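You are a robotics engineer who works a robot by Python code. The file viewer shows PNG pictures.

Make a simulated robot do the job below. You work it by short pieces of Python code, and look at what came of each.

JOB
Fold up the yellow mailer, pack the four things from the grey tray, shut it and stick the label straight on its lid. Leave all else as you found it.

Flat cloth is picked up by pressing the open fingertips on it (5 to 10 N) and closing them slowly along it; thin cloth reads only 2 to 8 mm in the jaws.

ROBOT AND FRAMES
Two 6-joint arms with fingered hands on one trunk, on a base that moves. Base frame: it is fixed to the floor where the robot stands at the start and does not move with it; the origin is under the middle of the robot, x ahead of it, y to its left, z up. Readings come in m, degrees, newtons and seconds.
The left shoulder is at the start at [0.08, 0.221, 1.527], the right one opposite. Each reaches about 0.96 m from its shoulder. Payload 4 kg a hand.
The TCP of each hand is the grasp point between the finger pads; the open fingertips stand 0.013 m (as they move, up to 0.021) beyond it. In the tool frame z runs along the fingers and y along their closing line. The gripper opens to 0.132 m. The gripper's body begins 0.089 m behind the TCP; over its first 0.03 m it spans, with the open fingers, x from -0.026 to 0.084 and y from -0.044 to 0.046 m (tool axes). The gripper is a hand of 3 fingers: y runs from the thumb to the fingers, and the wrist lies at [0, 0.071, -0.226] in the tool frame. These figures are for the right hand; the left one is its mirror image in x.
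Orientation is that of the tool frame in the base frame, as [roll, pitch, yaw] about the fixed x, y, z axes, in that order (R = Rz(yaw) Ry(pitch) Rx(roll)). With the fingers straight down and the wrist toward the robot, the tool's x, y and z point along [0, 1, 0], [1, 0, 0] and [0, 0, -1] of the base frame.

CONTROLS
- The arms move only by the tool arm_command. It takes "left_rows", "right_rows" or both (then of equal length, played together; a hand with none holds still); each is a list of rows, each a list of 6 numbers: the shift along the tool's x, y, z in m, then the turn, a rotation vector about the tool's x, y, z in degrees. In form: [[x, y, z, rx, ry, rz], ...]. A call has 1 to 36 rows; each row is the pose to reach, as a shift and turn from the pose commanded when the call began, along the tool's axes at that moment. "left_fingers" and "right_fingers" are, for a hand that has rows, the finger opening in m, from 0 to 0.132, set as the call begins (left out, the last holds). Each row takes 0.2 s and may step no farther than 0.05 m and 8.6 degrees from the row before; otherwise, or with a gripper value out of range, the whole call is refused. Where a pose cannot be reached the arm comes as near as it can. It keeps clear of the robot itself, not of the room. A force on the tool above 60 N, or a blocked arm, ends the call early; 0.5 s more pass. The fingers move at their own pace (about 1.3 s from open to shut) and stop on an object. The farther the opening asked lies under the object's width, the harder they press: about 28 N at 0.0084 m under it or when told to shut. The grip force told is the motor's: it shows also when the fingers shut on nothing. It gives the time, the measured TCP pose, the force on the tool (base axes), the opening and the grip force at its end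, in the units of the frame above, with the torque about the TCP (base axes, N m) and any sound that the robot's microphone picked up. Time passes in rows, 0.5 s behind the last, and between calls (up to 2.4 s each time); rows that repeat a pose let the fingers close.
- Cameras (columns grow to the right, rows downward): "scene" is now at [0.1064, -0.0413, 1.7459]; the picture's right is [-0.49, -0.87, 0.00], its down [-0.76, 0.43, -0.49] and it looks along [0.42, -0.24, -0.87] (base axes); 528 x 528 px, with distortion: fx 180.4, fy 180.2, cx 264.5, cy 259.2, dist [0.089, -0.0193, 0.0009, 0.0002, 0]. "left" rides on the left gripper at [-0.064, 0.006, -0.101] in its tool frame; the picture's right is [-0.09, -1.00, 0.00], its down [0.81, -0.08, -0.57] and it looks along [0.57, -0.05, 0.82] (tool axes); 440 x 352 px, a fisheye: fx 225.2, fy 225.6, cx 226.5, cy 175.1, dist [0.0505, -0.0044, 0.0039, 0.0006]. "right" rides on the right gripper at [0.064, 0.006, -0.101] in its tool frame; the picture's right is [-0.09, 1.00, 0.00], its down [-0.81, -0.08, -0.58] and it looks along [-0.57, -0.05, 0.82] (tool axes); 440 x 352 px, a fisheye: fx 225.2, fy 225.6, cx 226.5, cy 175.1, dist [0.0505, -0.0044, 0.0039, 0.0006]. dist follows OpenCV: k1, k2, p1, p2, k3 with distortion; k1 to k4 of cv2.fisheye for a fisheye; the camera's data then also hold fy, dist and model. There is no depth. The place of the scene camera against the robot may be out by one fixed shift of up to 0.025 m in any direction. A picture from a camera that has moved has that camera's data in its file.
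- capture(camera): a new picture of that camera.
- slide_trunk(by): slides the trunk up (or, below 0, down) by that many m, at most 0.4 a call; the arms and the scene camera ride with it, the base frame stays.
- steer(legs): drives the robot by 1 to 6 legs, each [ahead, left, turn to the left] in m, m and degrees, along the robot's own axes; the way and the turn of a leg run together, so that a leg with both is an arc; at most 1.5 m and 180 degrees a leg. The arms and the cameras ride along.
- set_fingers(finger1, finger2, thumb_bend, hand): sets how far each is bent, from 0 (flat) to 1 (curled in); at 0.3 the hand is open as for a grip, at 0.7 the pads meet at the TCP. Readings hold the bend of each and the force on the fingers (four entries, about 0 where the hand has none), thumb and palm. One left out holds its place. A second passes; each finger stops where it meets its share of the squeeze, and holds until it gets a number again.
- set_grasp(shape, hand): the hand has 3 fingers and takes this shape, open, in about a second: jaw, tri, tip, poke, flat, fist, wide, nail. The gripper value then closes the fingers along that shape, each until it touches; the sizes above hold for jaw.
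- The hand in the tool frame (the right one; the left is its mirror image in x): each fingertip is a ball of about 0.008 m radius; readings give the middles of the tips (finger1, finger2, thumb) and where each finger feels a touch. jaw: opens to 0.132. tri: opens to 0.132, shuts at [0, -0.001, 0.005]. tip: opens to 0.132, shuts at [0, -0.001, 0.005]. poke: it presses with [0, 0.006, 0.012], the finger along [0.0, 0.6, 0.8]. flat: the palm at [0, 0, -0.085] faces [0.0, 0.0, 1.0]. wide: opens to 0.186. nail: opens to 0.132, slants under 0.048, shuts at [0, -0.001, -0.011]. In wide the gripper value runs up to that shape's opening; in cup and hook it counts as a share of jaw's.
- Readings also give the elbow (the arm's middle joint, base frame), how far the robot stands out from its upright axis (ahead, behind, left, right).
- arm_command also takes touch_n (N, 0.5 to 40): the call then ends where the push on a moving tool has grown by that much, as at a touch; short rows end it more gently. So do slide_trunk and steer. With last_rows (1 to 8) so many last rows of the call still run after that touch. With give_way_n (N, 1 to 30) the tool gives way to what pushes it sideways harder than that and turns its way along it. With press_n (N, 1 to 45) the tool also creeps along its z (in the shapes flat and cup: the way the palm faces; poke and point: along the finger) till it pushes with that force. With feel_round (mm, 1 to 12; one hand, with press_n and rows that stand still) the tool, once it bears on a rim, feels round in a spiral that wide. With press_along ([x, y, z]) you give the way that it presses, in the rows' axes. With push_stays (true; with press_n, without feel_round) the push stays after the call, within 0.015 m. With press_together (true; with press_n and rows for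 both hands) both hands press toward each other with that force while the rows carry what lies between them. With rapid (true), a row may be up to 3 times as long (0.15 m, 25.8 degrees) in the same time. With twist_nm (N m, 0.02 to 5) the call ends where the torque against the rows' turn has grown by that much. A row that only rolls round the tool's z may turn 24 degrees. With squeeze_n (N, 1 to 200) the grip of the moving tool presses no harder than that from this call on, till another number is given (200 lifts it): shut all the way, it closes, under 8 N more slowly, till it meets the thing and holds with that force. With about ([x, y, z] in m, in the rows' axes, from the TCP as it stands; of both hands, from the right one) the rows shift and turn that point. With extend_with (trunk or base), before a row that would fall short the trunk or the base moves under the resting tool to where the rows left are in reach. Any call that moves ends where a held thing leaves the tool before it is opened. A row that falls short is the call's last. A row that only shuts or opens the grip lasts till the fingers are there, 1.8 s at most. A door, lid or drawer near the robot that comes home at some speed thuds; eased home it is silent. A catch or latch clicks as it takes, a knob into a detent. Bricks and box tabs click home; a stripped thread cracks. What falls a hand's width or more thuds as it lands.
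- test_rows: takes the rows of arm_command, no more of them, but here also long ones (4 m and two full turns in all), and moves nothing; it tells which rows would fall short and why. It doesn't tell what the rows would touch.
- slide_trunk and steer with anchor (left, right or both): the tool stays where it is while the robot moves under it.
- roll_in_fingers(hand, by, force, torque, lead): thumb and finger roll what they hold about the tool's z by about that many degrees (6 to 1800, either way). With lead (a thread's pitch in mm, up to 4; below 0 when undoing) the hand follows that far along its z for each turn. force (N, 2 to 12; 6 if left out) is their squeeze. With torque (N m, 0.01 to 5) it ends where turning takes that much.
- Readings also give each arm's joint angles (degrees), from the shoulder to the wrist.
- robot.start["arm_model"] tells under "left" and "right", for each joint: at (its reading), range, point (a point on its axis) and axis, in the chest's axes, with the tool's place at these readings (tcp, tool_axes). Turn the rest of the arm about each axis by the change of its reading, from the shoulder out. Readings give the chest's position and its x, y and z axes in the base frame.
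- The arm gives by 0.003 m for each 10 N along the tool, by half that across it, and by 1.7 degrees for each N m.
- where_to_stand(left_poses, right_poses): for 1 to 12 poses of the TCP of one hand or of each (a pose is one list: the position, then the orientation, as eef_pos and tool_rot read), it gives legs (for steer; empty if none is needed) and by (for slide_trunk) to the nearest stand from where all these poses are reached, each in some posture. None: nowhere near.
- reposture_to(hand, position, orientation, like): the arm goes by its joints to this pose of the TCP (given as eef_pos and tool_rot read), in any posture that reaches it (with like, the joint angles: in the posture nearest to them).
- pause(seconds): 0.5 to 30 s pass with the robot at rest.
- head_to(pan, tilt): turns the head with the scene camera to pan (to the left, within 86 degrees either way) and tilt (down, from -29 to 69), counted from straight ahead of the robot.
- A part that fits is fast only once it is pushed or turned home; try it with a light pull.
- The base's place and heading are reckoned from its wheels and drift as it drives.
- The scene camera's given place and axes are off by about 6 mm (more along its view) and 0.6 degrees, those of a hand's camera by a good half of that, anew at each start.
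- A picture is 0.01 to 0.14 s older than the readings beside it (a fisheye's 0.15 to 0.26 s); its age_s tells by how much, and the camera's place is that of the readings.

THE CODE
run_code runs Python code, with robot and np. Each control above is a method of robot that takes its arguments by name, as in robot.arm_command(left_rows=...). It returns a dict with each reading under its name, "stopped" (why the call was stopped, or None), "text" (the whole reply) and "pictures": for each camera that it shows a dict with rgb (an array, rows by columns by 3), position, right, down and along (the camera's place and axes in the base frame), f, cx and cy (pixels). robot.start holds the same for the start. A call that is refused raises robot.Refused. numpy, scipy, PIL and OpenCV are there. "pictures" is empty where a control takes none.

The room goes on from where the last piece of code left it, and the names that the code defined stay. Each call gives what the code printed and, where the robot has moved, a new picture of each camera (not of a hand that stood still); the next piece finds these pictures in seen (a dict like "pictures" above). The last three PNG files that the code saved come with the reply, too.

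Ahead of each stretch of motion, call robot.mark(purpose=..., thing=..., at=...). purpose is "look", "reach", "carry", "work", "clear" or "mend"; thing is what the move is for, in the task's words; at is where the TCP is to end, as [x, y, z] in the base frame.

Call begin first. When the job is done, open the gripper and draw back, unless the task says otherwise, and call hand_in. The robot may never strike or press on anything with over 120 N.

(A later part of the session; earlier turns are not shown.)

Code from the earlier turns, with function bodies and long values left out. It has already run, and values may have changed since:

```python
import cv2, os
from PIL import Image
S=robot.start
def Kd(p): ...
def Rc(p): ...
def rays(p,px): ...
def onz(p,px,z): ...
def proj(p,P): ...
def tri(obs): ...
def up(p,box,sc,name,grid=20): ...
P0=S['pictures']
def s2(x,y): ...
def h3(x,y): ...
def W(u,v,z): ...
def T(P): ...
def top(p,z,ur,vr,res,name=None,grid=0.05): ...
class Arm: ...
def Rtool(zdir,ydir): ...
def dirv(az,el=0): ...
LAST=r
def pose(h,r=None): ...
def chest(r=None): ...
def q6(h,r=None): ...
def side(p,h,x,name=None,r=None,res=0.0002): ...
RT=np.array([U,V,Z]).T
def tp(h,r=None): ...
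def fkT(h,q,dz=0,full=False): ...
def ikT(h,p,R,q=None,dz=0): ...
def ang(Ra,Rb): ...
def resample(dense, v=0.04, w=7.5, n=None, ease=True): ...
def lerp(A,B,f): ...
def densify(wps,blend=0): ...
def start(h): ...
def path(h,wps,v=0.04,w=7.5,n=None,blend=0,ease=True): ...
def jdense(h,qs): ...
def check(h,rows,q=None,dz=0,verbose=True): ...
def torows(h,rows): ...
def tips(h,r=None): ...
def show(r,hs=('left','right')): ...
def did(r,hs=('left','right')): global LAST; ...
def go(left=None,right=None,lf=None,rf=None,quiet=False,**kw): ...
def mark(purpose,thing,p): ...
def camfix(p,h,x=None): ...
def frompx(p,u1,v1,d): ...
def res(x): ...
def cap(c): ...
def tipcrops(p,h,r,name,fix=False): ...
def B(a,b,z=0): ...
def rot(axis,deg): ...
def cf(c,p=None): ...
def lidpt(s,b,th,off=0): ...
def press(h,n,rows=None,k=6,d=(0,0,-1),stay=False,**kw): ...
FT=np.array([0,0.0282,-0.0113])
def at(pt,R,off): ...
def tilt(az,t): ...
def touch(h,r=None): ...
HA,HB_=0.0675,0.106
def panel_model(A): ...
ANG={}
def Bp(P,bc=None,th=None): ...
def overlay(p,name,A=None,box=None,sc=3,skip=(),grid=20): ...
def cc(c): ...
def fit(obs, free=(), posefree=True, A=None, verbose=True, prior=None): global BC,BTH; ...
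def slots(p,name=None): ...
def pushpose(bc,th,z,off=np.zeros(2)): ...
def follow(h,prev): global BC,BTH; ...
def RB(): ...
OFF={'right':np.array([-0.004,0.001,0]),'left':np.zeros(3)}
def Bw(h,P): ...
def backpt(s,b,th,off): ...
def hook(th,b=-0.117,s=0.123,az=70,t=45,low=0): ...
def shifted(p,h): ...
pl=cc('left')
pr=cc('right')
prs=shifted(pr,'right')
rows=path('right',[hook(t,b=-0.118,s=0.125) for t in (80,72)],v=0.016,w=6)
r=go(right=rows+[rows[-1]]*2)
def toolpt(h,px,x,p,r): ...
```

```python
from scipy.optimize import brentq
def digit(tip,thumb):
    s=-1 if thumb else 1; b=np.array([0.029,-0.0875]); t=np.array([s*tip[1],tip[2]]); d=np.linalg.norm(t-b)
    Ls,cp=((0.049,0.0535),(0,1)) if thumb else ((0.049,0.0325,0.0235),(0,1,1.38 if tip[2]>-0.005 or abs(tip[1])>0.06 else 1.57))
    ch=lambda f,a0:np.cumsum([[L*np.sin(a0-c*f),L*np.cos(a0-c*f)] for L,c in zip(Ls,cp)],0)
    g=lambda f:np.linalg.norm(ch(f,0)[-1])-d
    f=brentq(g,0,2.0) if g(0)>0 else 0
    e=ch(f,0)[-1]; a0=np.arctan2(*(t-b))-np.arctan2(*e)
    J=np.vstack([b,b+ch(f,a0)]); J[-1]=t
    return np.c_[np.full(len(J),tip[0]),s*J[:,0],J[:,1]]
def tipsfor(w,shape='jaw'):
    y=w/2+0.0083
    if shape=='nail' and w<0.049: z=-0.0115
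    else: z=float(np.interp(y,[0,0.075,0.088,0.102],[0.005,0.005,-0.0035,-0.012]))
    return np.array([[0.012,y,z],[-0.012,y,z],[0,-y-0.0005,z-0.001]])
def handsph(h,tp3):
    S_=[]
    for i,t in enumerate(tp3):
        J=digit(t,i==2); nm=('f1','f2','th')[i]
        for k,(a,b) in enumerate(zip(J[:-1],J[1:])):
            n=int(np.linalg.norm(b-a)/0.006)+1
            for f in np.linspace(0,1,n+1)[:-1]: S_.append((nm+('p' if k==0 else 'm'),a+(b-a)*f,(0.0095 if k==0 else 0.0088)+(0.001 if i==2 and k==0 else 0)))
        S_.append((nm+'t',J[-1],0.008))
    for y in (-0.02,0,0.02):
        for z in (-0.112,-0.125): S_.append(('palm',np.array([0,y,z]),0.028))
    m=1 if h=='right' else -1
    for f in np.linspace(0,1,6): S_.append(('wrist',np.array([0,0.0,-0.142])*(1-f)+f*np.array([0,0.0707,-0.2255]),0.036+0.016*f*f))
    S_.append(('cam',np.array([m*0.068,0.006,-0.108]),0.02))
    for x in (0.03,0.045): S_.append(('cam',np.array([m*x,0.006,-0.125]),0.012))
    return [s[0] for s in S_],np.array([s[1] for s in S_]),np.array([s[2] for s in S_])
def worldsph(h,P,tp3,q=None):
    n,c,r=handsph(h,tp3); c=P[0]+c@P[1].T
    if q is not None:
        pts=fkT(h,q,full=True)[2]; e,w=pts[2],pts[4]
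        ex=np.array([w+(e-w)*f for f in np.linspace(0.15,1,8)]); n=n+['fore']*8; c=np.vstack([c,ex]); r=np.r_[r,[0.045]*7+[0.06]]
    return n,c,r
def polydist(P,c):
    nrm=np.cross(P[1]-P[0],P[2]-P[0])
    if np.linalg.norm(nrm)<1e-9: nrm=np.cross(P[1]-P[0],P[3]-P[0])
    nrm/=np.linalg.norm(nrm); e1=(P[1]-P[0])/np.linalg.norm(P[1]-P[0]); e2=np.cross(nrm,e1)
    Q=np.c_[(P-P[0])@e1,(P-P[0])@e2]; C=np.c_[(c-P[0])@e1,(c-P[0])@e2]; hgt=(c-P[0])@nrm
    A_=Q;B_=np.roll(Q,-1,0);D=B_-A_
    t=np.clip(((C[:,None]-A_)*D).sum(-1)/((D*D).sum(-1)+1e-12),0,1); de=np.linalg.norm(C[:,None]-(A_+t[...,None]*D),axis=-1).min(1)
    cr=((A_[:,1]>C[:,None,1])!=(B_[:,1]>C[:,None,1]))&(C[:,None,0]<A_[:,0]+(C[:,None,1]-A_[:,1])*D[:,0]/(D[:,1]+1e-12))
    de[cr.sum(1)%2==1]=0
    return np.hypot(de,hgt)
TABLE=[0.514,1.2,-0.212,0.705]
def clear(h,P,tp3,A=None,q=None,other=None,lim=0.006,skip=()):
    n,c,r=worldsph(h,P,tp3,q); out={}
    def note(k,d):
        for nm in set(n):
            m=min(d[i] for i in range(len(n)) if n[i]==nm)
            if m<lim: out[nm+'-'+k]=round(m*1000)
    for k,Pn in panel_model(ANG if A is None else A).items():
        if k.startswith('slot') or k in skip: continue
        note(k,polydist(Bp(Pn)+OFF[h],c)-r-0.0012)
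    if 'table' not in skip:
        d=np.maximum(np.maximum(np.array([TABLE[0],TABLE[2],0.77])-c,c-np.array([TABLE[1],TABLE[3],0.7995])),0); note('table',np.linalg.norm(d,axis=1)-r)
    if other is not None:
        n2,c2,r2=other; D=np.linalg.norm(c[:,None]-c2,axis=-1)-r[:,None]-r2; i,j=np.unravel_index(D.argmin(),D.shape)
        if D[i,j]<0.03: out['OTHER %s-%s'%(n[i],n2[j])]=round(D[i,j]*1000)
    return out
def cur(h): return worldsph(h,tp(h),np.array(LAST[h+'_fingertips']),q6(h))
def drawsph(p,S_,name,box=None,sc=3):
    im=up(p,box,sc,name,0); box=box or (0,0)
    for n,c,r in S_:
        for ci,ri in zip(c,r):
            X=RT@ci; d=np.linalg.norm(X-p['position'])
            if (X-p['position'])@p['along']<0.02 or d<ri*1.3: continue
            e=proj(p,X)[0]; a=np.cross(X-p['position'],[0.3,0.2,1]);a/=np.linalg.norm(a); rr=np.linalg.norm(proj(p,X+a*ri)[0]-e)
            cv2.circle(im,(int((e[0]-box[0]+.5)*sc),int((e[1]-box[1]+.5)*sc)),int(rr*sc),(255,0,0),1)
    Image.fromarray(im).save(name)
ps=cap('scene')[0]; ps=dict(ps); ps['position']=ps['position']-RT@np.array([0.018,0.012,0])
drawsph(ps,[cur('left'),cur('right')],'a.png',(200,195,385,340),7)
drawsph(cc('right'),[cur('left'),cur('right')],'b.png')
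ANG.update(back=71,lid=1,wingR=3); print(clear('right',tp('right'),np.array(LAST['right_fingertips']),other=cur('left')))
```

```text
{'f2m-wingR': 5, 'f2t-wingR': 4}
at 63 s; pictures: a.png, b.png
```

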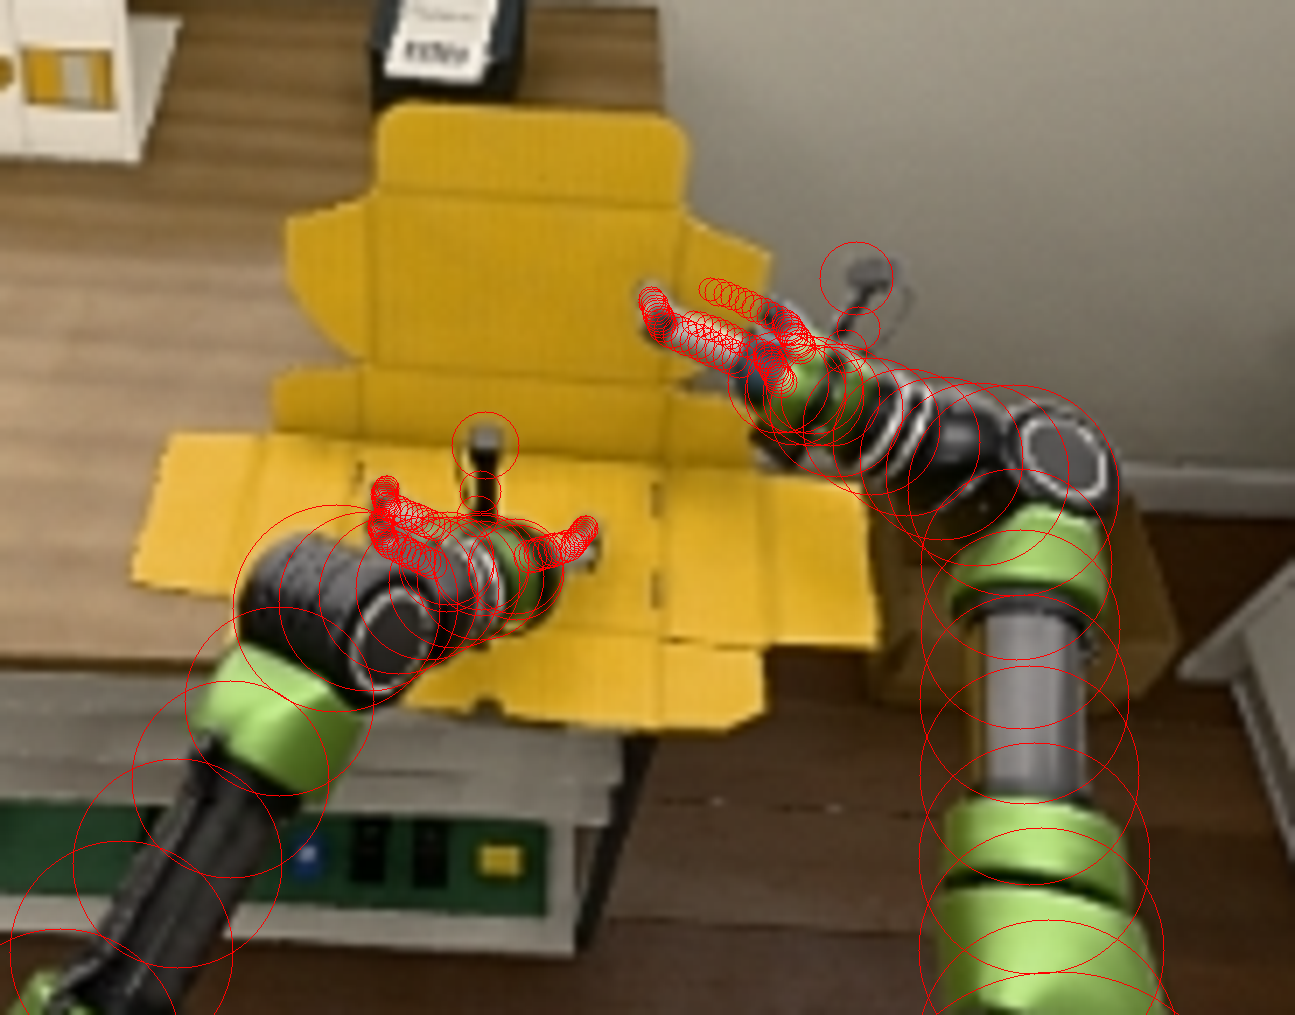

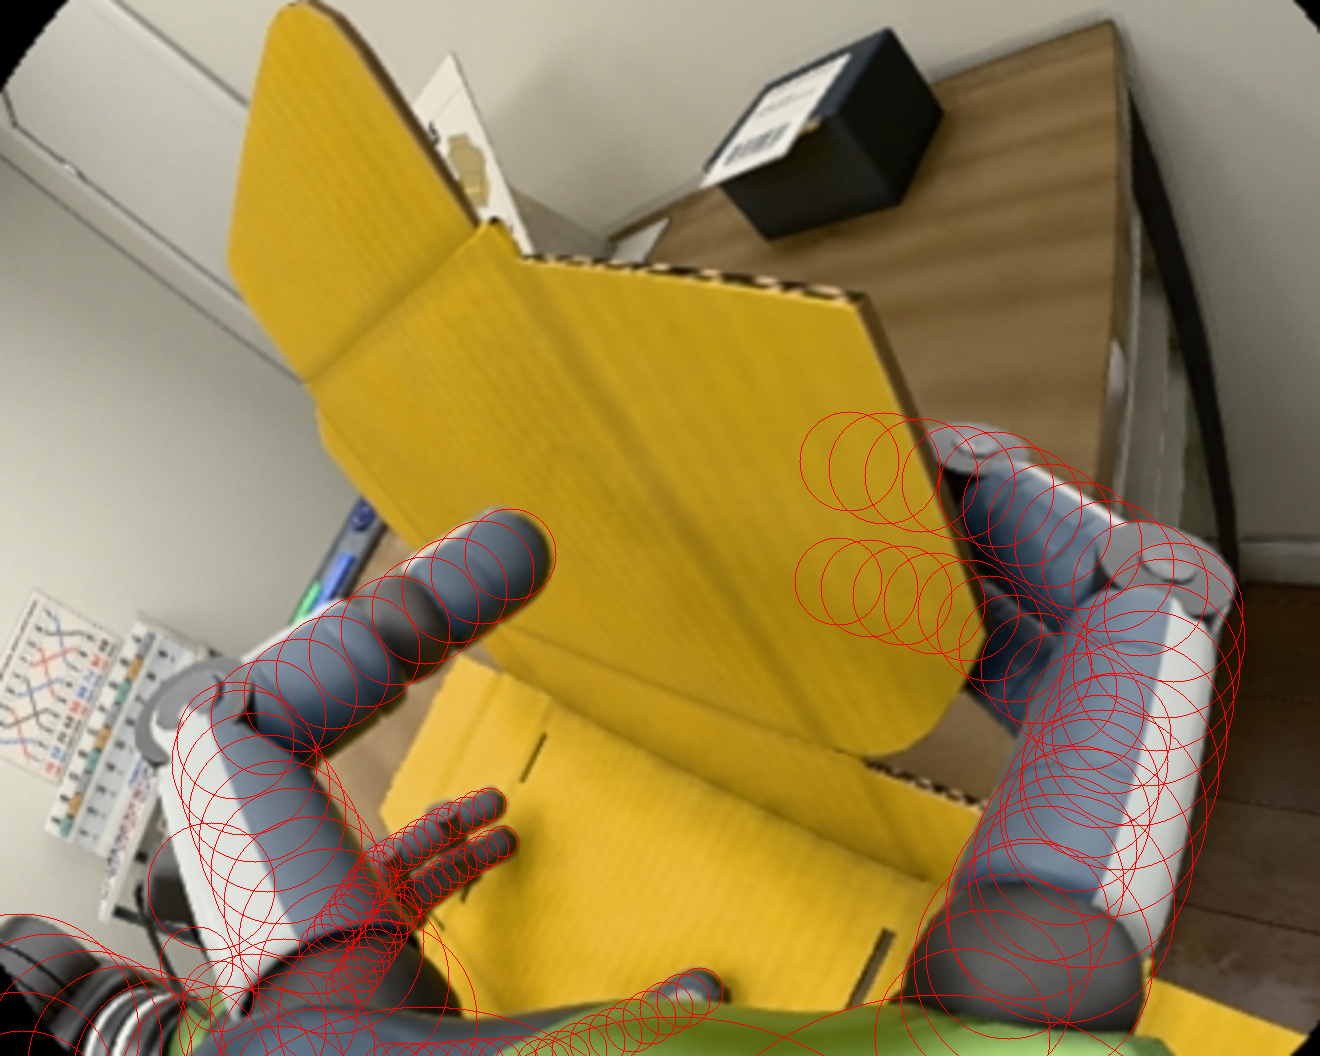

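```python
import inspect
def digit(tip,thumb):
    s=-1 if thumb else 1; b=np.array([0.031,-0.088]) if thumb else np.array([0.029,-0.0875]); t=np.array([s*tip[1],tip[2]]); d=np.linalg.norm(t-b)
    Ls,cp=((0.049,0.055),(0,1)) if thumb else ((0.049,0.0325,0.0235),(0,1,1.38 if tip[2]>-0.005 or abs(tip[1])>0.06 else 1.57))
    ch=lambda f,a0:np.cumsum([[L*np.sin(a0-c*f),L*np.cos(a0-c*f)] for L,c in zip(Ls,cp)],0)
    g=lambda f:np.linalg.norm(ch(f,0)[-1])-d
    f=brentq(g,0,2.0) if g(0)>0 else 0
    e=ch(f,0)[-1]; a0=np.arctan2(*(t-b))-np.arctan2(*e)
    J=np.vstack([b,b+ch(f,a0)]); J[-1]=t
    return np.c_[np.full(len(J),tip[0]),s*J[:,0],J[:,1]]
TN=np.array(LAST['right_fingertips'])
def hook2(th,b=-0.068,s=0.218,az=68,t=48,lag=None):
    hr=np.interp(th,[50,110,170],[48,90,142]) if lag is None else th-lag
    R=RB()@rot([0,1,0],-hr)@tilt(az,t); return at(Bw('right',backpt(s,b,th,0.0135)),R,FT)
RHf=RB()@Rtool([0,0,-1],dirv(160))
HF=at(B(-0.002,0.206,0.0135+0.004),RHf,np.zeros(3)); TF=tipsfor(0.083)
qF,e=ikT('left',*HF); print(qF.round(),e,(HF[0]+TF@HF[1].T-B(0,0))@RB())
oth=worldsph('left',HF,TF,qF)
q=q6('right')
for th in (52,70,90,110,130,150,160,170):
    P=hook2(th); q,e=ikT('right',*P,q); A=dict(back=th-3,lid=4,flap=2)
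    print(th,q.round(),round(e,4),P[0].round(3),clear('right',P,TN,A,q,oth),clear('left',HF,TF,A,qF,skip=('inL','table')))
```

```text
[  2.   7. 107.  15. -77. 159.] 1.0302723537980581e-08 [[-0.0529  0.2118  0.0125]
 [-0.0447  0.2343  0.0125]
 [ 0.0453  0.1888  0.0135]]
52 [  2.  27.  68. 104. -74.  44.] 0.0 [ 0.819 -0.137  0.981] {'f2m-lid': 5, 'f2p-lid': 5, 'f2m-flap': 6, 'f2t-flap': 5, 'f2m-wingR': 3, 'f2p-wingR': -3} {}
70 [  2.  17.  84. 106. -76.  38.] 0.0 [ 0.758 -0.134  1.016] {'f2m-lid': 3, 'f2p-lid': 4, 'f2m-flap': 4, 'f2t-flap': 4, 'f2m-wingR': 1, 'f2p-wingR': -2} {}
90 [  3.   7.  96. 109. -80.  26.] 0.0 [ 0.681 -0.131  1.032] {'f2m-lid': 0, 'f2p-lid': 4, 'f2m-flap': 2, 'f2t-flap': 2, 'f2m-wingR': 0, 'f2p-wingR': -1} {}
110 [  3.  -3. 101. 112. -87.   8.] 0.0 [ 0.602 -0.127  1.02 ] {'f2m-lid': -2, 'f2p-lid': 5, 'f2m-flap': 0, 'f2t-flap': 1, 'f2m-wingR': 0, 'f2p-wingR': 1} {}
130 [  3.  -9.  96. 111. -97. -18.] 0.0 [ 0.532 -0.124  0.982] {'f2m-lid': -3, 'f2p-lid': 5, 'f2m-flap': -1, 'f2t-flap': 1, 'f2m-wingR': 0, 'f2p-wingR': 3} {}
150 [   3.   -9.   82.  106. -107.  -47.] 0.0 [ 0.479 -0.121  0.922] {'f2m-lid': -4, 'f2p-lid': 6, 'f2m-flap': -2, 'f2t-flap': 0, 'f2m-wingR': 0, 'f2p-wingR': 4} {}
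160 [   3.   -6.   72.  100. -111.  -64.] 0.0 [ 0.461 -0.12   0.886] {'f2m-lid': -4, 'f2p-lid': 6, 'f2m-flap': -3, 'f2t-flap': 0, 'f2m-wingR': 0, 'f2p-wingR': 4} {}
170 [   3.   -0.   58.   94. -113.  -82.] 0.0 [ 0.449 -0.12   0.848] {'f2p-front': 3, 'f2m-lid': -4, 'f2m-flap': -3, 'tht-flap': 6, 'f2t-flap': 0, 'f2m-wingR': 0, 'f2p-wingR': 5, 'f2p-fearR': 2} {}
at 63 s; pictures: none, as the robot has not moved
```

```python
mark('reach','tuck flap of the yellow mailer',hook2(52,s=0.229,b=-0.072)[0])
rows=path('right',[hook(t,b=-0.12,s=0.125) for t in (62,52)]+[hook(52,b=-0.121,s=0.14)],v=0.016,w=6)
r=go(right=rows); print(touch('right'))
```

```text
t 65.1 stopped: None
  > right joints allow a turn about the tool's z of: [90.0, -240.0]
  right p [ 0.7708 -0.1872  0.9173] z [ 0.71  0.63 -0.31] y [ 0.32 -0.68 -0.66] F [0.6 0.  0. ] w 0.04 ff [0.0, 0.1, 0.0, 0.0, 0.1, 0.0] q [  8.  19.  72. 101. -79.  45.]
     tips [[0.7798, -0.2177, 0.9099], [0.7656, -0.209, 0.8935], [0.7531, -0.1754, 0.9401]]
[]
at 65 s; pictures: scene, right
```

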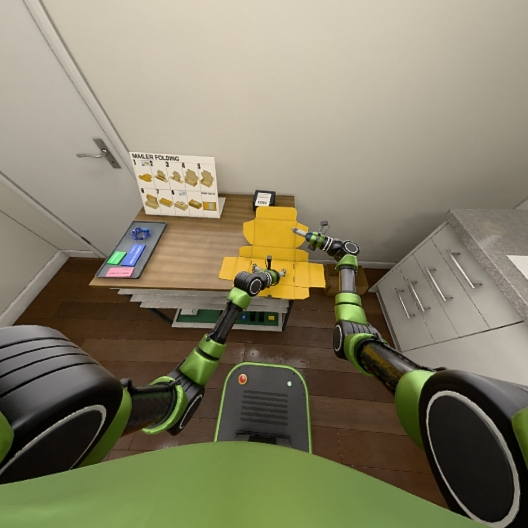

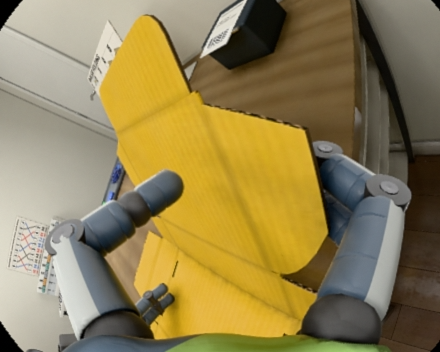

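```python
pl=cc('left');pr=cc('right');prs=shifted(pr,'right')
ANG.update(back=55,lid=-1,wingR=1)
overlay(prs,'a.png');overlay(pl,'b.png')
```

```text
at 65 s; pictures: a.png, b.png
```

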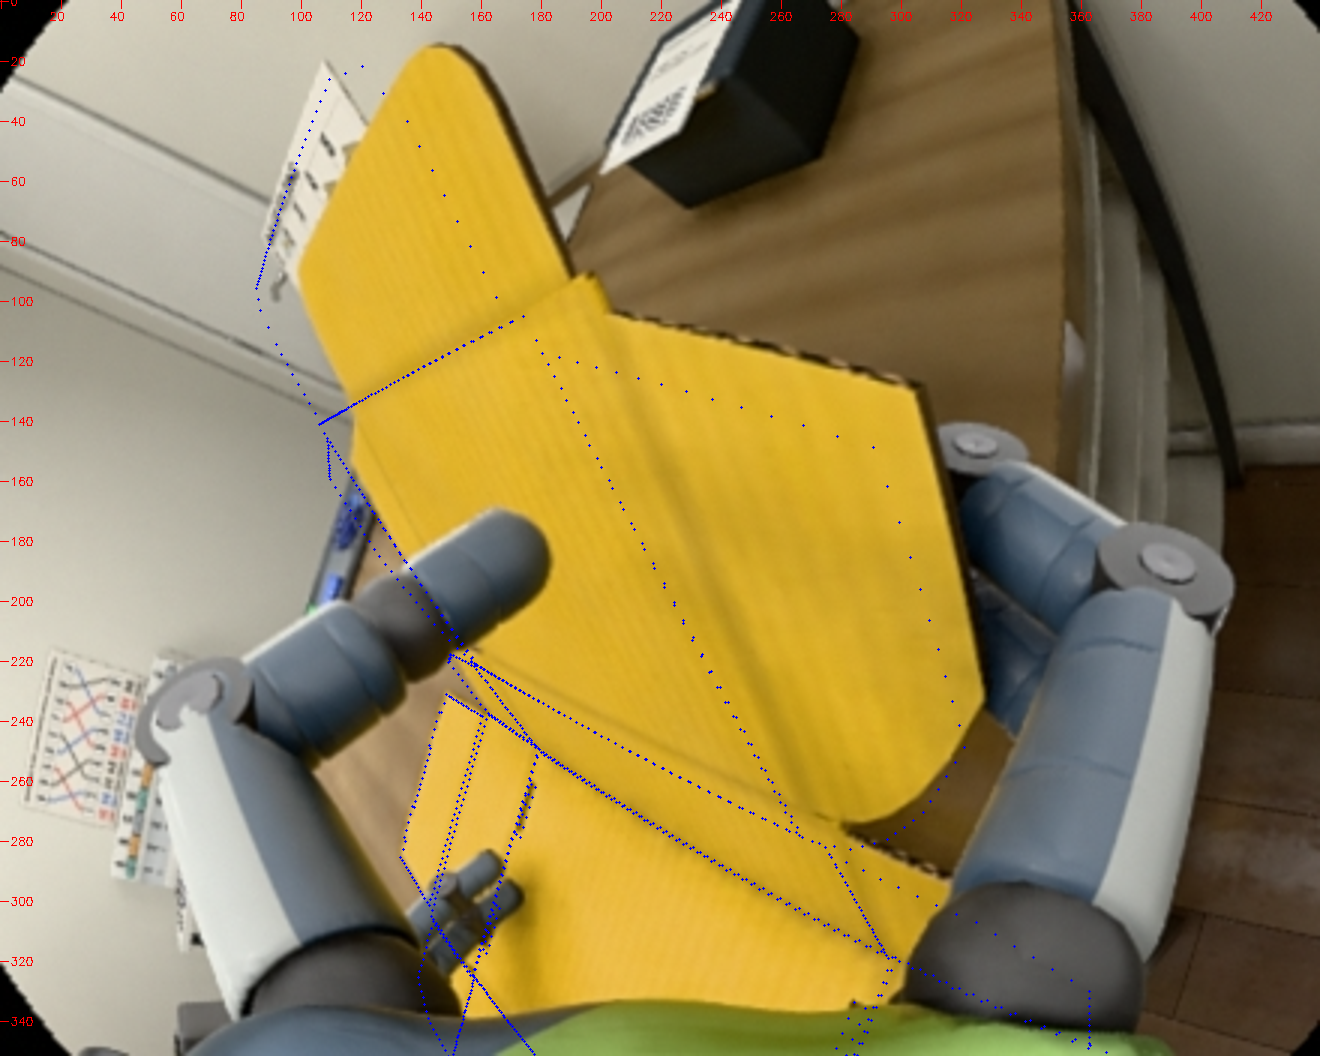

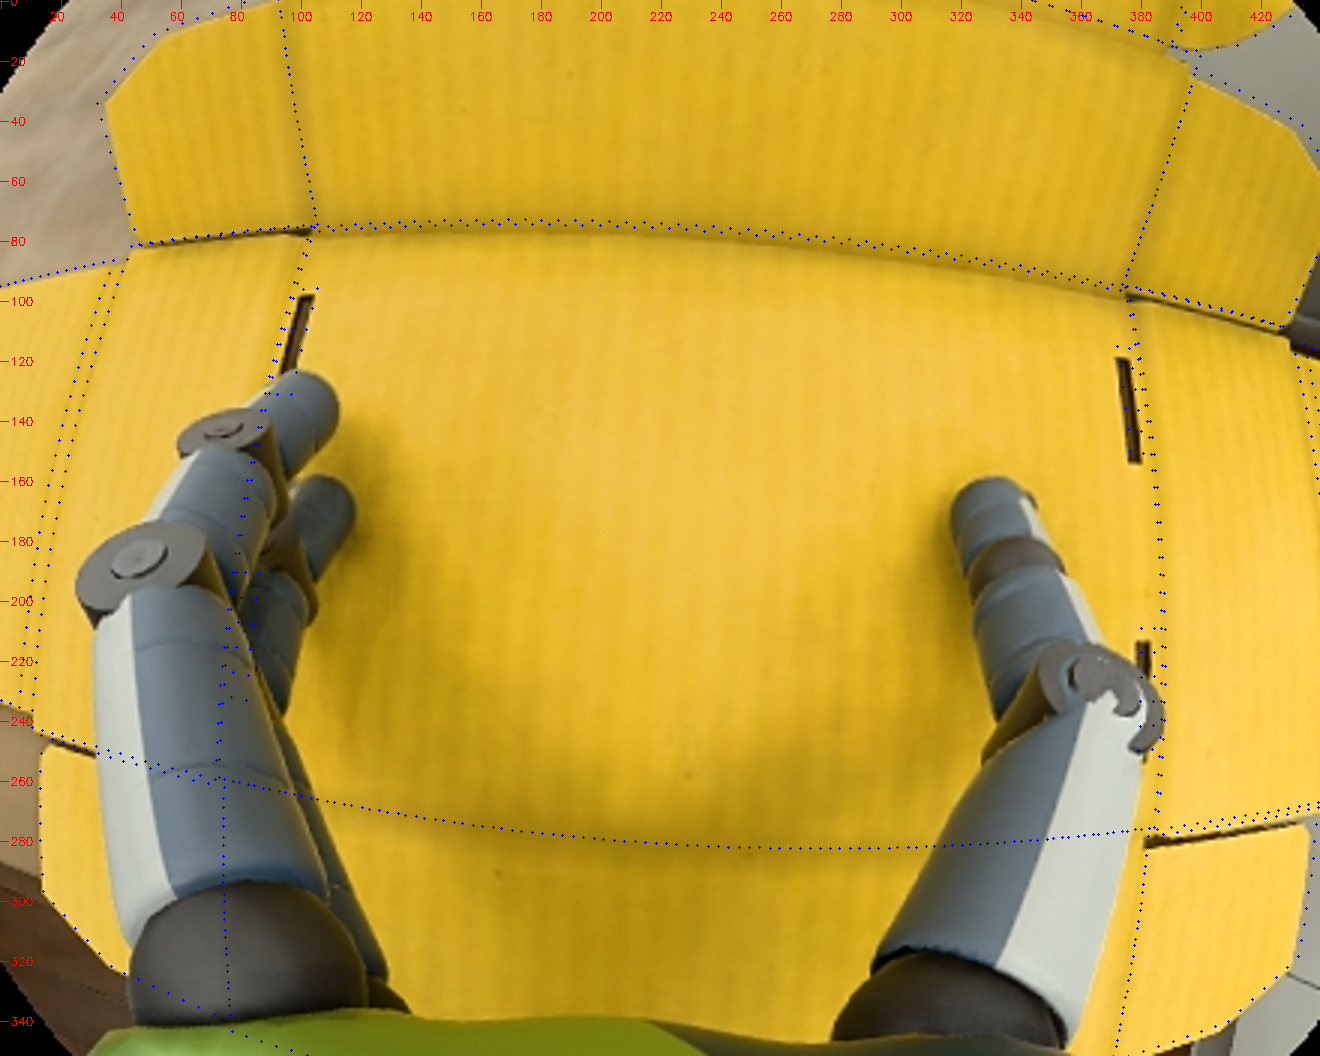

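```python
fit([(pl,'bearL',2,h3(105,103)),(pl,'bearL',3,h3(160,39)),(prs,'lid',2,h3(590,274)),(prs,'wingR',6,h3(916,388)),(prs,'wingR',5,h3(984,697)),(prs,'back',2,h3(840,830))],free=('back','lid','wingR'),posefree=False)
def hook2(th,b=-0.071,s=0.228,az=64,t=48):
    hr=np.interp(th,[48,110,170],[47,90,142])
    R=RB()@rot([0,1,0],-hr)@tilt(az,t); return at(Bw('right',backpt(s,b,th,0.0135)),R,FT)
rr=path('right',[hook(49,b=-0.119,s=0.16),hook2(48,b=-0.105,s=0.20),hook2(48,b=-0.085,s=0.225),hook2(48)],v=0.012,blend=2,n=15)
p,R=start('left')
rl=path('left',[(p+[-0.005,0,0.03],R),(p+[-0.02,0.10,0.05],lerp((p,R),HF,.4)[1]),(HF[0]+[-0.005,0,0.035],lerp((p,R),HF,.97)[1]),HF],blend=4,n=15,w=8)
def sweep(h,rows,tp3,A=None,other=None,every=1,**kw):
    w,m,Q=check(h,rows)
    for i,(P,q) in enumerate(zip(rows,Q)):
        if i%every and i<len(rows)-1: continue
        o=clear(h,P,tp3,A[i] if isinstance(A,list) else A,q,other[i] if isinstance(other,list) else other,**kw)
        if o: print('   ',i,o)
    return Q
sweep('right',rr,TN);sweep('left',rl,tipsfor(0.119))
print(max(ang(a[1],b[1]) for a,b in zip(rl[:-1],rl[1:])))
```

```text
BC [ 0.6163 -0.0856] th -2.75 {'back': 50.7, 'lid': -1.1, 'wingR': 1.7} res [ 0.3 -0.9  1.7 -2.3  1.4  2.7  2.8  2.9  2.2  2.1 -0.8  0.7]
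right rows 15 err 0.0000 margin 36 jump 1 q end [  2.  29.  64. 107. -71.  44.]
    0 {'f1t-wingR': 6, 'f2m-wingR': 3, 'f2t-wingR': 3, 'f2p-wingR': 5}
    1 {'f2m-wingR': 5, 'f2t-wingR': 5, 'f2p-wingR': 4}
    2 {'f2p-wingR': 3}
    3 {'f2p-wingR': 0}
    4 {'f2p-wingR': -2}
    5 {'f1p-wingR': 5, 'f2p-wingR': -5}
    6 {'f2p-wingR': -8}
    7 {'f2p-wingR': -8}
    8 {'f2p-wingR': -9}
    9 {'f2p-wingR': -5}
    10 {'f2p-wingR': -1}
    11 {'f2p-wingR': 3}
    12 {'f2p-wingR': 5}
    13 {'f2p-wingR': 4}
    14 {'f2p-wingR': 4}
left rows 15 err 0.0000 margin 13 jump 6 q end [  2.   7. 107.  15. -77. 159.]
    14 {'f1t-inL': 5, 'tht-inL': 4, 'f2t-inL': 3}
6.575429800400105
at 65 s; pictures: none, as the robot has not moved
```

```python
rr=path('right',[hook(49,b=-0.124,s=0.16),hook2(48,b=-0.127,s=0.205),hook2(48,b=-0.11,s=0.229),hook2(48)],v=0.012,blend=2,n=15)
sweep('right',rr,TN,lim=0.003)
mark('reach','tuck flap and left side flap of the yellow mailer',rr[-1][0])
r=go(rl[:4]+rl[4:],rr)
```

```text
right rows 15 err 0.0000 margin 36 jump 1 q end [  2.  29.  64. 107. -71.  44.]
t 68.7 stopped: None
  > left joints allow a turn about the tool's z of: [70.0, -10.0]
  > right joints allow a turn about the tool's z of: [90.0, -250.0]
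  left p [0.6193 0.1222 0.8143] z [-0. -0. -1.] y [-0.92  0.38  0.  ] F [-0.8 -0.3  3.3] w 0.119 ff [0.0, 0.0, 0.0, 0.1, 3.3, 0.1] q [  2.   6. 108.  15. -76. 159.]
     tips [[0.5622, 0.1582, 0.8098], [0.5529, 0.1367, 0.8084], [0.6833, 0.0958, 0.8096]]
  right p [ 0.8381 -0.1413  0.9796] z [ 0.74  0.63 -0.22] y [ 0.31 -0.62 -0.72] F [-0.4 -1.  -0.3] w 0.04 ff [0.2, 0.1, 0.1, 0.0, 0.0, 0.0] q [  2.  28.  65. 107. -71.  44.]
     tips [[0.8462, -0.1711, 0.9692], [0.8327, -0.1602, 0.9535], [0.8202, -0.1313, 1.0031]]
at 69 s; pictures: scene, right, left
```

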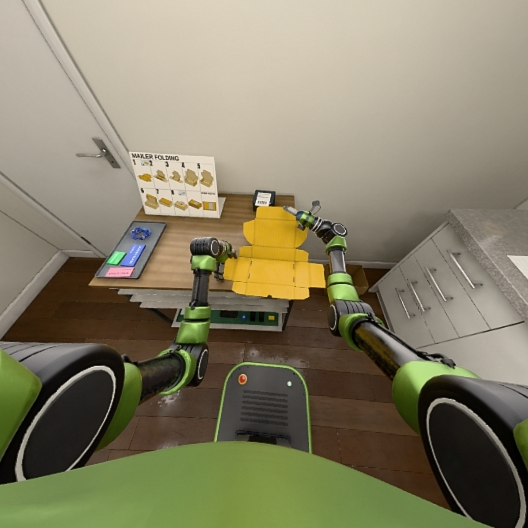

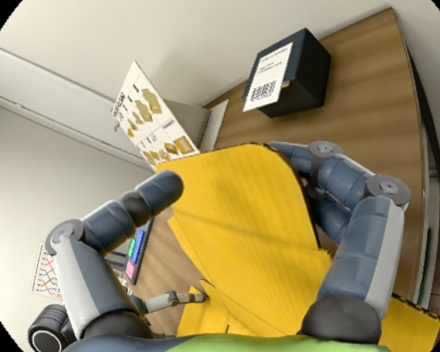

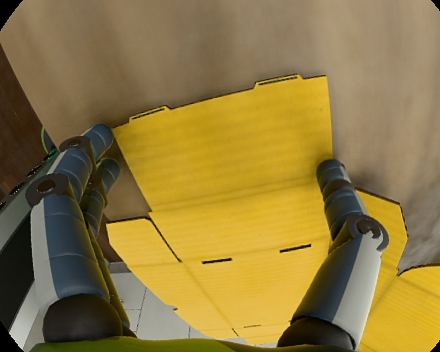

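```python
pl=cf('left'); P5=dict(seen)
p,R=start('left')
mark('mend','left side flap (narrow the hold)',HF[0])
r=go(left=[(p+[0,0,0.009],R)])
r=go(left=path('left',[(HF[0]+[0,0,0.002],HF[1])],n=2),lf=0.083)
mark('work','left side flap of the yellow mailer (hold down)',HF[0]-[0,0,0.004])
r=press('left',18,k=4,stay=True); print(touch('left'))
```

```text
t 69.4 stopped: None
  > left joints allow a turn about the tool's z of: [70.0, -10.0]
  left p [0.619  0.1205 0.821 ] z [-0.01 -0.   -1.  ] y [-0.92  0.38  0.01] F [-0.5  0.2  0.3] w 0.1191 ff [0.0, 0.1, 0.0, 0.1, 0.0, 0.0] q [  2.   6. 108.  15. -77. 159.]
     tips [[0.562, 0.1566, 0.8168], [0.5527, 0.1351, 0.8155], [0.683, 0.0941, 0.8159]]
t 70.4 stopped: None
  > left joints allow a turn about the tool's z of: [70.0, -10.0]
  left p [0.6255 0.1218 0.8216] z [-0.01 -0.   -1.  ] y [-0.92  0.38  0.01] F [ 0.   0.  -0.6] w 0.0802 ff [0.1, 0.0, 0.0, 0.0, 0.1, 0.1] q [  2.   7. 108.  15. -77. 159.]
     tips [[0.5849, 0.1516, 0.8167], [0.5754, 0.13, 0.8165], [0.6706, 0.1026, 0.8173]]
t 71.9 stopped: None
  > left joints allow a turn about the tool's z of: [80.0, -10.0]
  left p [0.6264 0.1209 0.8164] z [-0.  0. -1.] y [-0.92  0.38  0.  ] F [-3.1  1.3 19.1] w 0.0819 ff [5.0, 4.4, 0.0, 0.0, 9.6, 0.0] q [  2.   7. 106.  14. -76. 159.]
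     tips [[0.5836, 0.1512, 0.811], [0.5746, 0.1292, 0.8112], [0.6716, 0.1018, 0.8122]]
[([0.5821, 0.1527, 0.8027], [-0.0123, 0.053, 0.0139]), ([0.5735, 0.1316, 0.8021], [0.0105, 0.0529, 0.0145]), ([0.6763, 0.0997, 0.8027], [0.0004, -0.0543, 0.0135])]
at 72 s; pictures: scene, left
```

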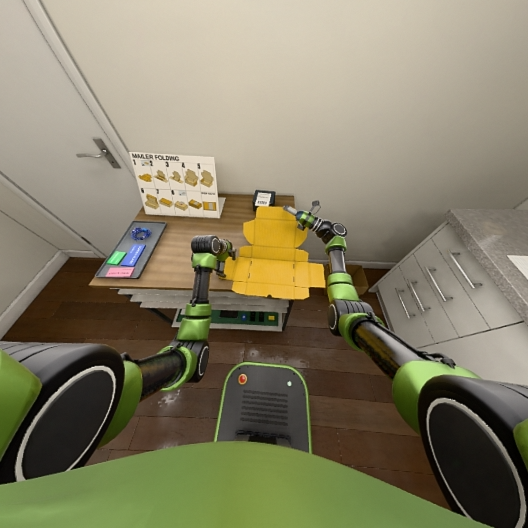

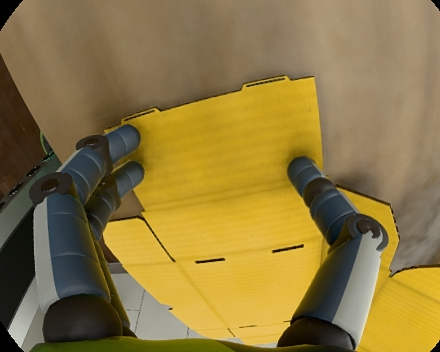

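```python
pl=cc('left');pr=cc('right');prs=shifted(pr,'right')
overlay(prs,'a.png');overlay(pl,'b.png')
```

```text
at 72 s; pictures: a.png, b.png
```

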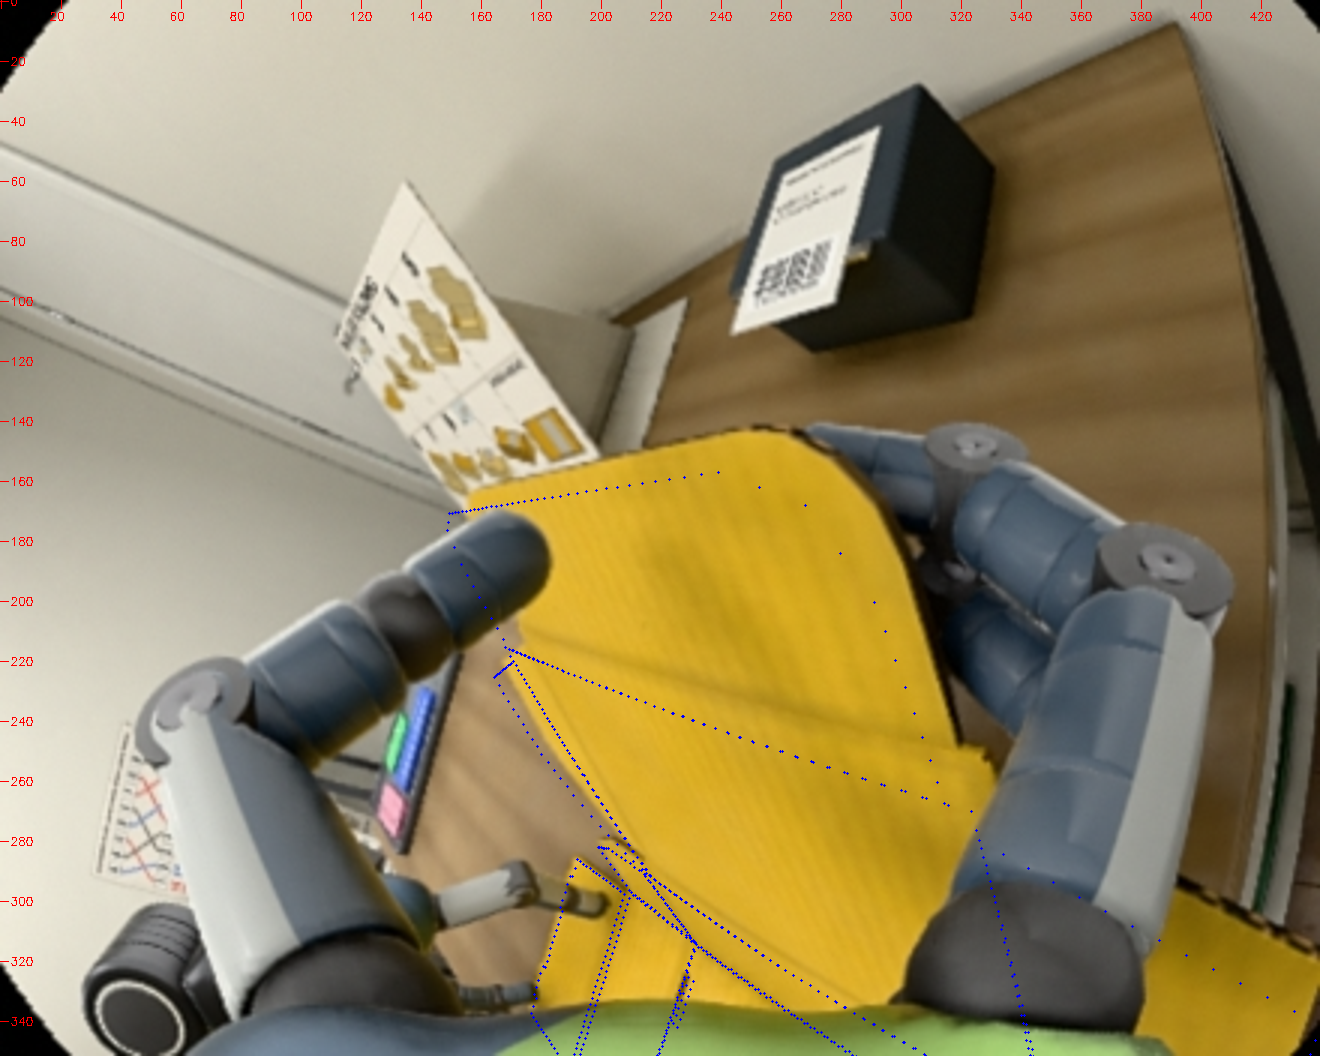

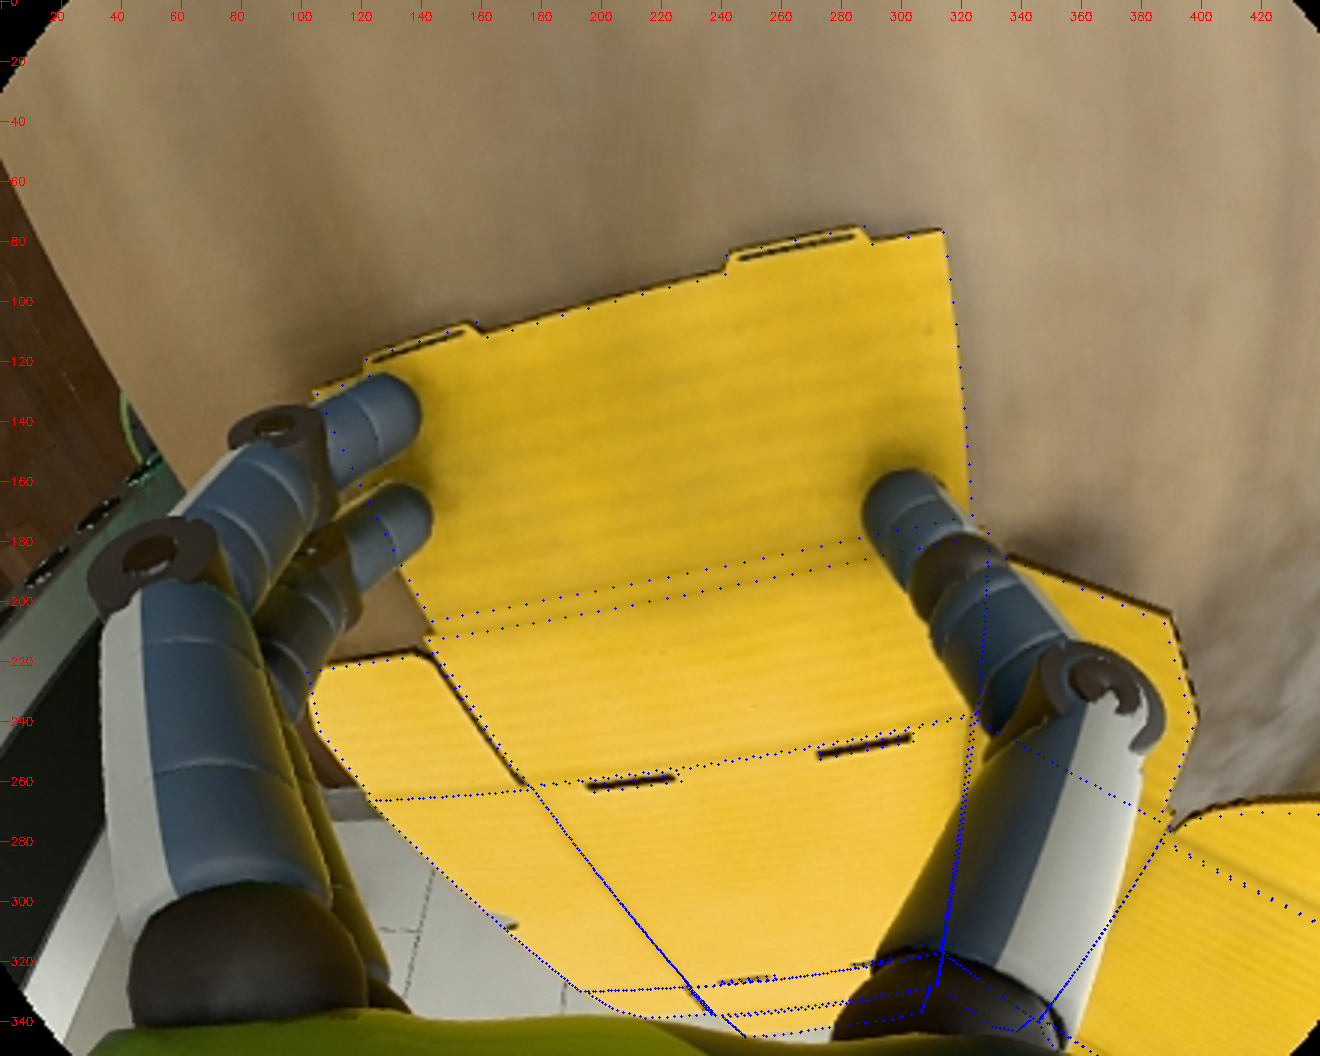

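```python
ths=list(range(55,146,9))
rows=path('right',[hook2(t) for t in ths],v=0.03,w=7)
def thof(P): 
    d=(P[0]+P[1]@FT-OFF['right']-B(0,0))@RB(); return np.degrees(np.arctan2(d[2],d[0]-HA))+3.4
Q=sweep('right',rows,TN,[dict(back=thof(P)-3,lid=3,flap=2) for P in rows],cur('left'),every=3,lim=0.0)
for t in (100,130,150,170,176): print(t,clear('left',tp('left'),np.array(LAST['left_fingertips']),dict(back=t,lid=3),q6('left'),skip=('inL','table'),lim=0.012))
mark('work','back crease of the yellow mailer (overbend)',rows[-1][0])
r=go(right=rows+[rows[-1]]*2); print(touch('right'),r.get('right_mean force'),r['left_wrist_force'])
```

```text
right rows 15 err 0.0000 margin 7 jump 10 q end [   3.  -10.   86.  111. -108.  -40.]
    9 {'f2m-flap': -2, 'f2t-flap': 0}
    12 {'f2m-flap': -3, 'f2t-flap': 0}
    14 {'f2m-flap': -3, 'f2t-flap': 0}
100 {'thm-bearL': 10, 'tht-outL': 11}
130 {'thm-bearL': 11, 'tht-outL': 11}
150 {'tht-outL': 11}
170 {'tht-outL': 11}
176 {'tht-outL': 11}
t 75.7 stopped: None
  > right joints allow a turn about the tool's z of: [20.0, -120.0]
  right p [ 0.4805 -0.1247  0.9478] z [0.44 0.65 0.62] y [ 0.76 -0.64  0.12] F [ 0.9 -1.4  0. ] w 0.0397 ff [0.0, 2.1, 0.1, 0.1, 0.1, 0.0] q [   3.   -9.   86.  111. -108.  -40.]
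     tips [[0.4919, -0.1547, 0.9539], [0.5035, -0.1444, 0.9351], [0.4531, -0.1144, 0.9368]]
[None, ([0.5093, -0.1711, 0.92], [-0.0157, 0.048, -0.0346]), None] [0.47, -1.82, 1.03] [-2.7, 2.4, 17.8]
at 76 s; pictures: scene, right
```

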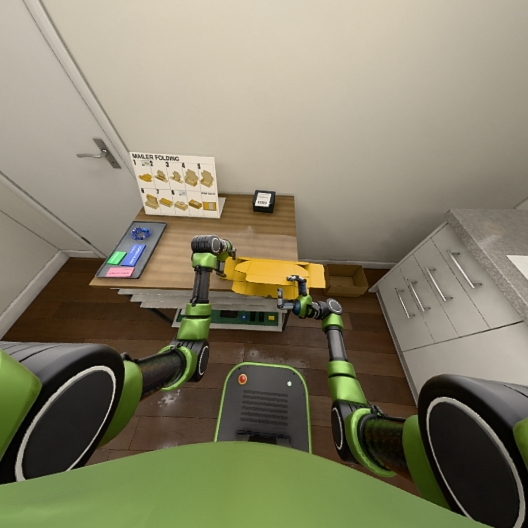

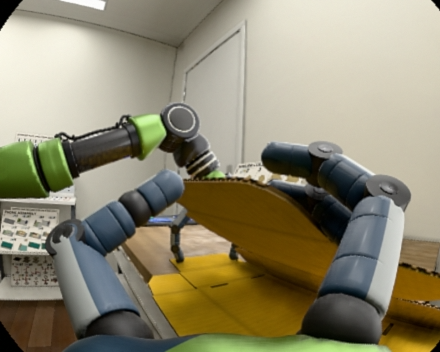

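```python
pl=cc('left');pr=cc('right');prs=shifted(pr,'right')
ANG.update(back=138,lid=4,flap=1,wingR=1)
overlay(prs,'a.png');overlay(pl,'b.png')
```

```text
at 76 s; pictures: a.png, b.png
```

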